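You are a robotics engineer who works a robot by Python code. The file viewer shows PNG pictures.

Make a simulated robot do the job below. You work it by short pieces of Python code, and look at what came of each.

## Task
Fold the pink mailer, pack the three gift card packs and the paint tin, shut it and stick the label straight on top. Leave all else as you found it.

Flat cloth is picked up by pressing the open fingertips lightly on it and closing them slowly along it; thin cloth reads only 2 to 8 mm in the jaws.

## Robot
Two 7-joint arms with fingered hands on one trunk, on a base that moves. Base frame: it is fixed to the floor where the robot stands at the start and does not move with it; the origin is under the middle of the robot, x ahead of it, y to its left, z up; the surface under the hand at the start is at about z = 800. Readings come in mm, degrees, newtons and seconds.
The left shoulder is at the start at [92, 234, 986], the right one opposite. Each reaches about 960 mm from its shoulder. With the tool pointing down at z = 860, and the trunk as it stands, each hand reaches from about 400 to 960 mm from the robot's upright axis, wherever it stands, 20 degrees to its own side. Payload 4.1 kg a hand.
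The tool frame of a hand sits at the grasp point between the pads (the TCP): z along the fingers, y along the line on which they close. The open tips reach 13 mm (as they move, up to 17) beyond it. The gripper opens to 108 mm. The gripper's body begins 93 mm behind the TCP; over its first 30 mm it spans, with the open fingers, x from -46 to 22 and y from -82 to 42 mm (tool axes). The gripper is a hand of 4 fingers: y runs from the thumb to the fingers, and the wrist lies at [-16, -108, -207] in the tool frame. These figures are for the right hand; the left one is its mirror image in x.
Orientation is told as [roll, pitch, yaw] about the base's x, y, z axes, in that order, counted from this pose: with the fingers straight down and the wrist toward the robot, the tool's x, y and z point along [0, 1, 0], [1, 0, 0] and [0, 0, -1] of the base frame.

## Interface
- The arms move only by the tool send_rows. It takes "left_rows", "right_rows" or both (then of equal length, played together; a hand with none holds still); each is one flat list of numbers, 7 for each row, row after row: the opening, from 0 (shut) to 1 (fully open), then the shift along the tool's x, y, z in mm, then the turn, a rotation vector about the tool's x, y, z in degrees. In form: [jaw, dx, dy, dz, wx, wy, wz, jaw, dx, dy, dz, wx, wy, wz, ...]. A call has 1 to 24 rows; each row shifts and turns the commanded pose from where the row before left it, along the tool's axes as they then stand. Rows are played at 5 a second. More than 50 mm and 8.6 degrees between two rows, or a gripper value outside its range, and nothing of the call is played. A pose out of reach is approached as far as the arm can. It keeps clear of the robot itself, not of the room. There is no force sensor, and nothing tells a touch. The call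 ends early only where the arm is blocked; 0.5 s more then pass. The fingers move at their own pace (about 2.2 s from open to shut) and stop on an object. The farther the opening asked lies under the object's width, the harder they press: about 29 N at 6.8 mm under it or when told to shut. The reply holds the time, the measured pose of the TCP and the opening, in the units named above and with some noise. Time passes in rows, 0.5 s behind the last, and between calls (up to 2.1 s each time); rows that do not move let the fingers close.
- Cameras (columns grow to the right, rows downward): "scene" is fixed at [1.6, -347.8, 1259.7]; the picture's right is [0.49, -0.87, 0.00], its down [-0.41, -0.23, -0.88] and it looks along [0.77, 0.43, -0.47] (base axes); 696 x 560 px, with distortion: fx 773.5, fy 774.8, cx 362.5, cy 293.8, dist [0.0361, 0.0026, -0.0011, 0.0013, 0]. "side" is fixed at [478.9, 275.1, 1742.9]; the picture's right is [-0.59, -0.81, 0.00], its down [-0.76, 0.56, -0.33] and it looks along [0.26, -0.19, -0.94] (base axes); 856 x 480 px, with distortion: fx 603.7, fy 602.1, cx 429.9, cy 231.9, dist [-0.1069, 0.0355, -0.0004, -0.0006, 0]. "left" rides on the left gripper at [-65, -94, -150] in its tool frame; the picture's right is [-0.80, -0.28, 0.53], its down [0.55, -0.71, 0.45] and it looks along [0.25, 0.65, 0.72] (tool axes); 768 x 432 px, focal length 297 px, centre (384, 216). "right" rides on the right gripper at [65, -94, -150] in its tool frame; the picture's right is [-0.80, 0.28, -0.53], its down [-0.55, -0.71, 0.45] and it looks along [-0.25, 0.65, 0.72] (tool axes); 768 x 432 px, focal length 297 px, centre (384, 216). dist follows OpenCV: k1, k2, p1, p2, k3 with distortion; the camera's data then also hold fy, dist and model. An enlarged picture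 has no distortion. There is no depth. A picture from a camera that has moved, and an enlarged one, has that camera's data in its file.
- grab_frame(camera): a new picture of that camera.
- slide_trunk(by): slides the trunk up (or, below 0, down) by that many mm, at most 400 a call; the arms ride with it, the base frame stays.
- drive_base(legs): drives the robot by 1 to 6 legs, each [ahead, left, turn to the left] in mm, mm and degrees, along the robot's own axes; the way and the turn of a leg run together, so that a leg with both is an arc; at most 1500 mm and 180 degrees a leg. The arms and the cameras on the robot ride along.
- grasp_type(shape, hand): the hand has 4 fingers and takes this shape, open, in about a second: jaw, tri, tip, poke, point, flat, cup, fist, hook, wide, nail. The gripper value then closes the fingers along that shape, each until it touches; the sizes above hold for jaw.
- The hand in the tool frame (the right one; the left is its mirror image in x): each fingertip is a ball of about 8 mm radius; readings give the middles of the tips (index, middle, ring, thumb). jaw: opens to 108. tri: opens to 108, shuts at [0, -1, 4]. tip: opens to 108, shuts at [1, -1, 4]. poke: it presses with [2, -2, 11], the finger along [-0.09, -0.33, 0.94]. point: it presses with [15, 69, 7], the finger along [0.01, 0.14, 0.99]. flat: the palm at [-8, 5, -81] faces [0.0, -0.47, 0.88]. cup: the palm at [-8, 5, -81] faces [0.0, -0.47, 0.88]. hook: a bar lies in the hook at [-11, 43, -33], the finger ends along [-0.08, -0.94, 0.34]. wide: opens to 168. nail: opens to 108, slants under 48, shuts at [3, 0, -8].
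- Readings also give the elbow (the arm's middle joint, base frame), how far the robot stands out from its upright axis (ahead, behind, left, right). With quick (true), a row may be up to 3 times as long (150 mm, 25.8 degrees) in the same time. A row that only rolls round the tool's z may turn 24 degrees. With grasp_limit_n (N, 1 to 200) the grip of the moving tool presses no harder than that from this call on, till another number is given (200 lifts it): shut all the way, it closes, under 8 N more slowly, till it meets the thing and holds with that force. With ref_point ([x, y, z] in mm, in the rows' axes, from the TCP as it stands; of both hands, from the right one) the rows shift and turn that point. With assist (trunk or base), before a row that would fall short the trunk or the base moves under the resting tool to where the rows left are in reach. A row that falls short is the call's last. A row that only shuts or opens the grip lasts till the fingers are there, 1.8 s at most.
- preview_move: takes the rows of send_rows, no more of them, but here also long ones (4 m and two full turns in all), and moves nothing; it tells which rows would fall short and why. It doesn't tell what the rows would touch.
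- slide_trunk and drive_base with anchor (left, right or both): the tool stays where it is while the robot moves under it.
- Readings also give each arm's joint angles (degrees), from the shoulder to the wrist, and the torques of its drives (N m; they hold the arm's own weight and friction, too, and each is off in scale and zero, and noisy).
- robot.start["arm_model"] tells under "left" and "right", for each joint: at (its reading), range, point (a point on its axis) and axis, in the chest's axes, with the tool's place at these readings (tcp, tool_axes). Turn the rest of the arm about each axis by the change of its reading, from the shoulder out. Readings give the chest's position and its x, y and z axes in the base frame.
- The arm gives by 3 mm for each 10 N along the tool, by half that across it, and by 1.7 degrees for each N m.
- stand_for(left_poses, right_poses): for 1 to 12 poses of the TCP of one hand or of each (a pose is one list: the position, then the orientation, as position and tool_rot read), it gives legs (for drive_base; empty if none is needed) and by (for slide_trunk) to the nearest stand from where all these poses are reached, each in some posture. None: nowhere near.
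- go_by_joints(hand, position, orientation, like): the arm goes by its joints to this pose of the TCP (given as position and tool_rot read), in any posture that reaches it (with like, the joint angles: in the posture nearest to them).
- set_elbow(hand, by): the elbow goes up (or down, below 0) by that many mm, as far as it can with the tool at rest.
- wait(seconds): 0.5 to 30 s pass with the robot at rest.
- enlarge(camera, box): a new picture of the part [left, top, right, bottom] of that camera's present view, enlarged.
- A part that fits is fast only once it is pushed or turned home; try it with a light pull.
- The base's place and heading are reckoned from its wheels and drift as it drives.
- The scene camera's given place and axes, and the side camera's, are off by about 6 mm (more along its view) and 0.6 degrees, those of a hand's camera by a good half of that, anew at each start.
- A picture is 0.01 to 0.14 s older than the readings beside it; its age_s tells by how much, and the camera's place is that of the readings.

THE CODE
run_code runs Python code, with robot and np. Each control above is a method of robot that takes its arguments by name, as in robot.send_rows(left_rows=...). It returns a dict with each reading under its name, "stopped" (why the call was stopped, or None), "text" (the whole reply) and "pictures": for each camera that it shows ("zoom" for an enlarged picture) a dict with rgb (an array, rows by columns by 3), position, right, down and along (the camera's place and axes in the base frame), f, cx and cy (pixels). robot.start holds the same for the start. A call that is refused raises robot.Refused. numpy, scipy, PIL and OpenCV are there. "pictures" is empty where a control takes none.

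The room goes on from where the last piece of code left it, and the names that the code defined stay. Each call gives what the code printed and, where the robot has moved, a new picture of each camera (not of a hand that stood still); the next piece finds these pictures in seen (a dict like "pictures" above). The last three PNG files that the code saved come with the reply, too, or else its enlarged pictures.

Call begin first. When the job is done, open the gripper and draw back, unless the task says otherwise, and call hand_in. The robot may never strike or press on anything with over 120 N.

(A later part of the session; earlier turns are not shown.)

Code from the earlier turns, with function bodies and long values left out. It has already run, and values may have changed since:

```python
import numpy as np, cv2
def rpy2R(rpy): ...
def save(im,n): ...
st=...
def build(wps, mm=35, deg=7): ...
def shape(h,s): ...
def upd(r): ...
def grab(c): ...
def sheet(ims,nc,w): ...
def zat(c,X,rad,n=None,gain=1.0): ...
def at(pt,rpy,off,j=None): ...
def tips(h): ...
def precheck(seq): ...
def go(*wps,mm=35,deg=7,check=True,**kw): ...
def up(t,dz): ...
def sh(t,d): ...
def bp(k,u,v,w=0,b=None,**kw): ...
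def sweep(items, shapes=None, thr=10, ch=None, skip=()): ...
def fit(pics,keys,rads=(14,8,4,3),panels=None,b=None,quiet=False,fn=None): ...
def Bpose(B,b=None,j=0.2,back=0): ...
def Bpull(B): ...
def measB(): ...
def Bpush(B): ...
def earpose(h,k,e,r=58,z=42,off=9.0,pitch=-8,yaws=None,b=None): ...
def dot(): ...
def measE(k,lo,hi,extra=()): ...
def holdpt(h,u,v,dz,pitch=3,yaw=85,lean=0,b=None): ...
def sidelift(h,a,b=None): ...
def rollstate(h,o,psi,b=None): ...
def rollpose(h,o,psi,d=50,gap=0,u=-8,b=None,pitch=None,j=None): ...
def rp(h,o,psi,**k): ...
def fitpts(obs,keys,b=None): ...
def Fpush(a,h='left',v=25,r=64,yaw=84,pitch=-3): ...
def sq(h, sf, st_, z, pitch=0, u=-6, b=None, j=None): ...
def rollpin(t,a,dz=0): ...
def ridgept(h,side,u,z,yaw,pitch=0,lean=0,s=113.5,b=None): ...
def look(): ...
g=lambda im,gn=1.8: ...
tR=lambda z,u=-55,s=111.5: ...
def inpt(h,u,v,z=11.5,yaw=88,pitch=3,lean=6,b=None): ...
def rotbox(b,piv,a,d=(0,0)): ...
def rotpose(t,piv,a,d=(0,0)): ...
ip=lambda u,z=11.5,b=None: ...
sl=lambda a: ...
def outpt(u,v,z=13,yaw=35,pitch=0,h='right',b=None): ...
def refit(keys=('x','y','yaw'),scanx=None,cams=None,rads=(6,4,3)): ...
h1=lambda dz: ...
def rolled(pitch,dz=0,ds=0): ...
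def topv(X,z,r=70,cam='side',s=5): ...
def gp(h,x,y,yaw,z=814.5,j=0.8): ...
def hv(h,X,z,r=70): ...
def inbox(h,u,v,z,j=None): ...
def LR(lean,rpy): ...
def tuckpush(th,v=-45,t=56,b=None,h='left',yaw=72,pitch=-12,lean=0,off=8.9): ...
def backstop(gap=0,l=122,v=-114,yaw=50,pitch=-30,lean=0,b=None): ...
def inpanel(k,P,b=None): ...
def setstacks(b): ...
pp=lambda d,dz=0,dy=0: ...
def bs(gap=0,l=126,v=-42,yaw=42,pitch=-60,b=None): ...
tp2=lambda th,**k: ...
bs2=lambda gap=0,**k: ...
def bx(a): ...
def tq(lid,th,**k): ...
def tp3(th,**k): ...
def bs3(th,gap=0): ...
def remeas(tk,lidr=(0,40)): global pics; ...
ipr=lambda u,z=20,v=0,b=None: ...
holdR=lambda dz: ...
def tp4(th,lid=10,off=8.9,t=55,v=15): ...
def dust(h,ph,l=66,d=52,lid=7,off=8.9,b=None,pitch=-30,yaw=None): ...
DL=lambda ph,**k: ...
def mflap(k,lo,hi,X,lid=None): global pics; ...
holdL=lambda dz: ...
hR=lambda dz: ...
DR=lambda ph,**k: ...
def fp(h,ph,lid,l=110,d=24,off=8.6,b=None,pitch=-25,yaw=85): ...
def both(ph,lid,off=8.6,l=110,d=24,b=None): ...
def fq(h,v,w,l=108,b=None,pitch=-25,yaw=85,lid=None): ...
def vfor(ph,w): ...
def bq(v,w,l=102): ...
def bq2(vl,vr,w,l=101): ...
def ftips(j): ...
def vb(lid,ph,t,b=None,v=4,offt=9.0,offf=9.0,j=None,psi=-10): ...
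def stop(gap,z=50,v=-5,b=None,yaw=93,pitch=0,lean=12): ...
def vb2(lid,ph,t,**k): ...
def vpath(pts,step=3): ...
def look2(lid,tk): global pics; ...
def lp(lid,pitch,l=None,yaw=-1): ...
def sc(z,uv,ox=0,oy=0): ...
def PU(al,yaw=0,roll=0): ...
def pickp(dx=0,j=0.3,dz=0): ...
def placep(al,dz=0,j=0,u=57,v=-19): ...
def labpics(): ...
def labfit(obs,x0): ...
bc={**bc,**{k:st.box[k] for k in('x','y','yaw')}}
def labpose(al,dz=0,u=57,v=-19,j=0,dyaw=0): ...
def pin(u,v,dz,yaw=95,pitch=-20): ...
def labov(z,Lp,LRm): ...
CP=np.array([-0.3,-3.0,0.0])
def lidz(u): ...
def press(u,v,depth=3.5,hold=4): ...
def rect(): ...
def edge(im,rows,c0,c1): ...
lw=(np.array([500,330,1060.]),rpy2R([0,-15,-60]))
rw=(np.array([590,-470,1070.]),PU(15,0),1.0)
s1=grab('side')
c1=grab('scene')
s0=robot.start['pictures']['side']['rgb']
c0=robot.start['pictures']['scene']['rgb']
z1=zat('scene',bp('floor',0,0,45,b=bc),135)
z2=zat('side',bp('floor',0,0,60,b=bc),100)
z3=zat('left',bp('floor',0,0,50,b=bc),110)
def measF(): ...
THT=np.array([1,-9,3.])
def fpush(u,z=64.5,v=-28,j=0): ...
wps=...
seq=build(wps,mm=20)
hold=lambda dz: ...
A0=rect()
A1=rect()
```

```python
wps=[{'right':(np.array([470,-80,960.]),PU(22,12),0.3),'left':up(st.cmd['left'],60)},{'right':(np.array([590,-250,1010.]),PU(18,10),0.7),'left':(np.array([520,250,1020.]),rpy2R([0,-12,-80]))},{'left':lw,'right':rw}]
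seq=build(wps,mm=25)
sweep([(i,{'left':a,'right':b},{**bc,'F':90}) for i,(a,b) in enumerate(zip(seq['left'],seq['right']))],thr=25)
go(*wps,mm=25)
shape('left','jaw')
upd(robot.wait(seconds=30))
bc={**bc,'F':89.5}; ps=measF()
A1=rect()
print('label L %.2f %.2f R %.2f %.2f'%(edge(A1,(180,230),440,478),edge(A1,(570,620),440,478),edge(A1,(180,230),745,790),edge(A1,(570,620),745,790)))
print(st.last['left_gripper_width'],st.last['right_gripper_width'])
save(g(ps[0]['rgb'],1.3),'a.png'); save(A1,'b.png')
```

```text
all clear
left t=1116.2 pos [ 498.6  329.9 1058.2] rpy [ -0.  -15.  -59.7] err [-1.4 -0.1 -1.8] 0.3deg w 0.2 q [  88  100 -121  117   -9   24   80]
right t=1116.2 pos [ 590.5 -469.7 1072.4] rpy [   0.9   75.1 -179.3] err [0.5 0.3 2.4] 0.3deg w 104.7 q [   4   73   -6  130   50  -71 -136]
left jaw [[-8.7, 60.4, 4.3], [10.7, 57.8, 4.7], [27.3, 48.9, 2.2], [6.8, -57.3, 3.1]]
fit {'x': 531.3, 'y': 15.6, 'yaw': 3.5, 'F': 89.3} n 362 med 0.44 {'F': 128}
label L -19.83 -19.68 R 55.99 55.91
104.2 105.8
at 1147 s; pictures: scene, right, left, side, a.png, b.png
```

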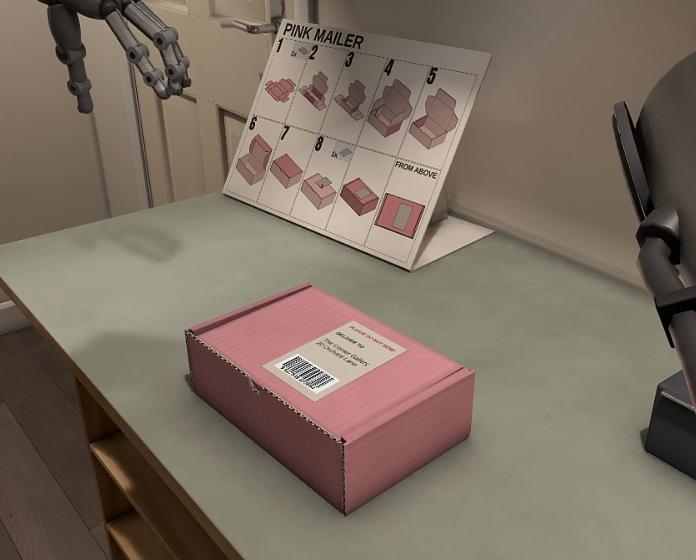

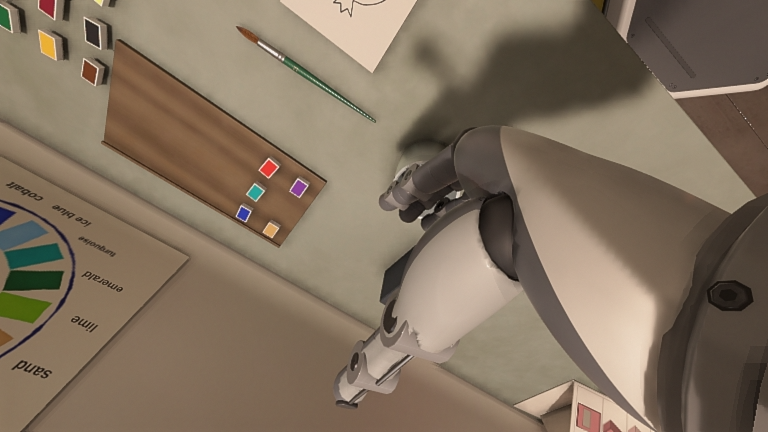

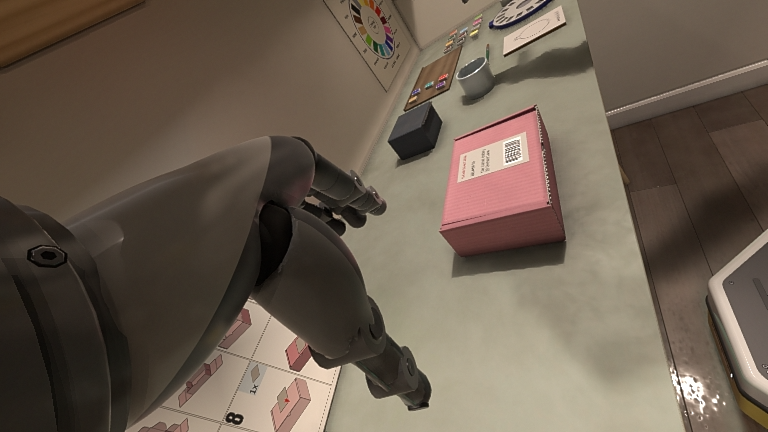

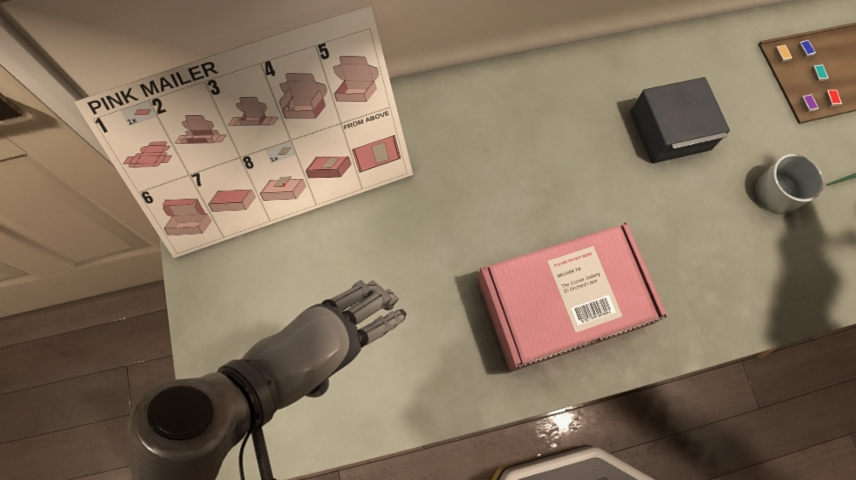

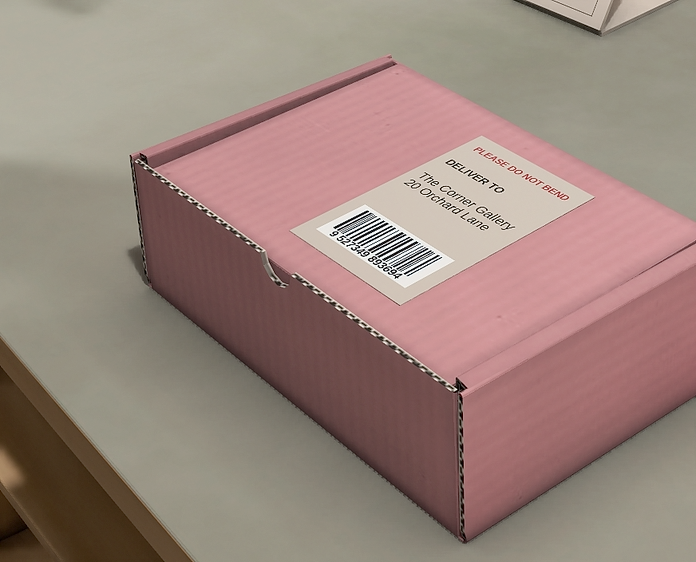

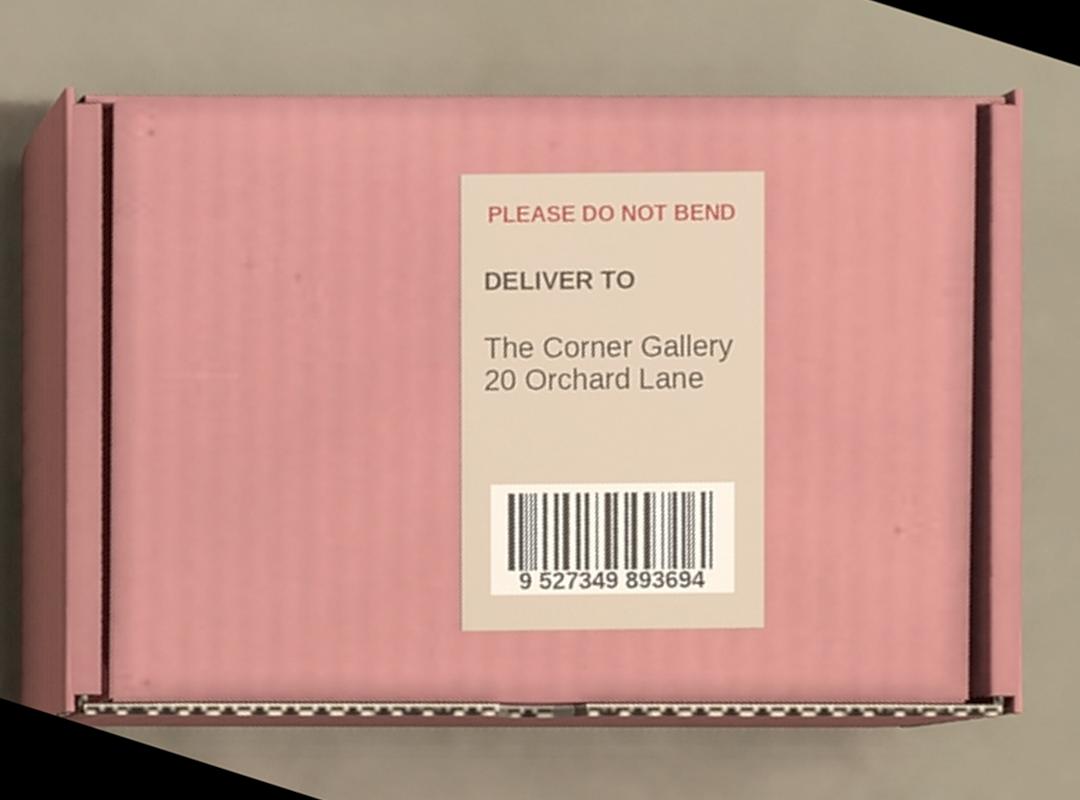

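Request:
hand_in()

```text
Handed in.
```

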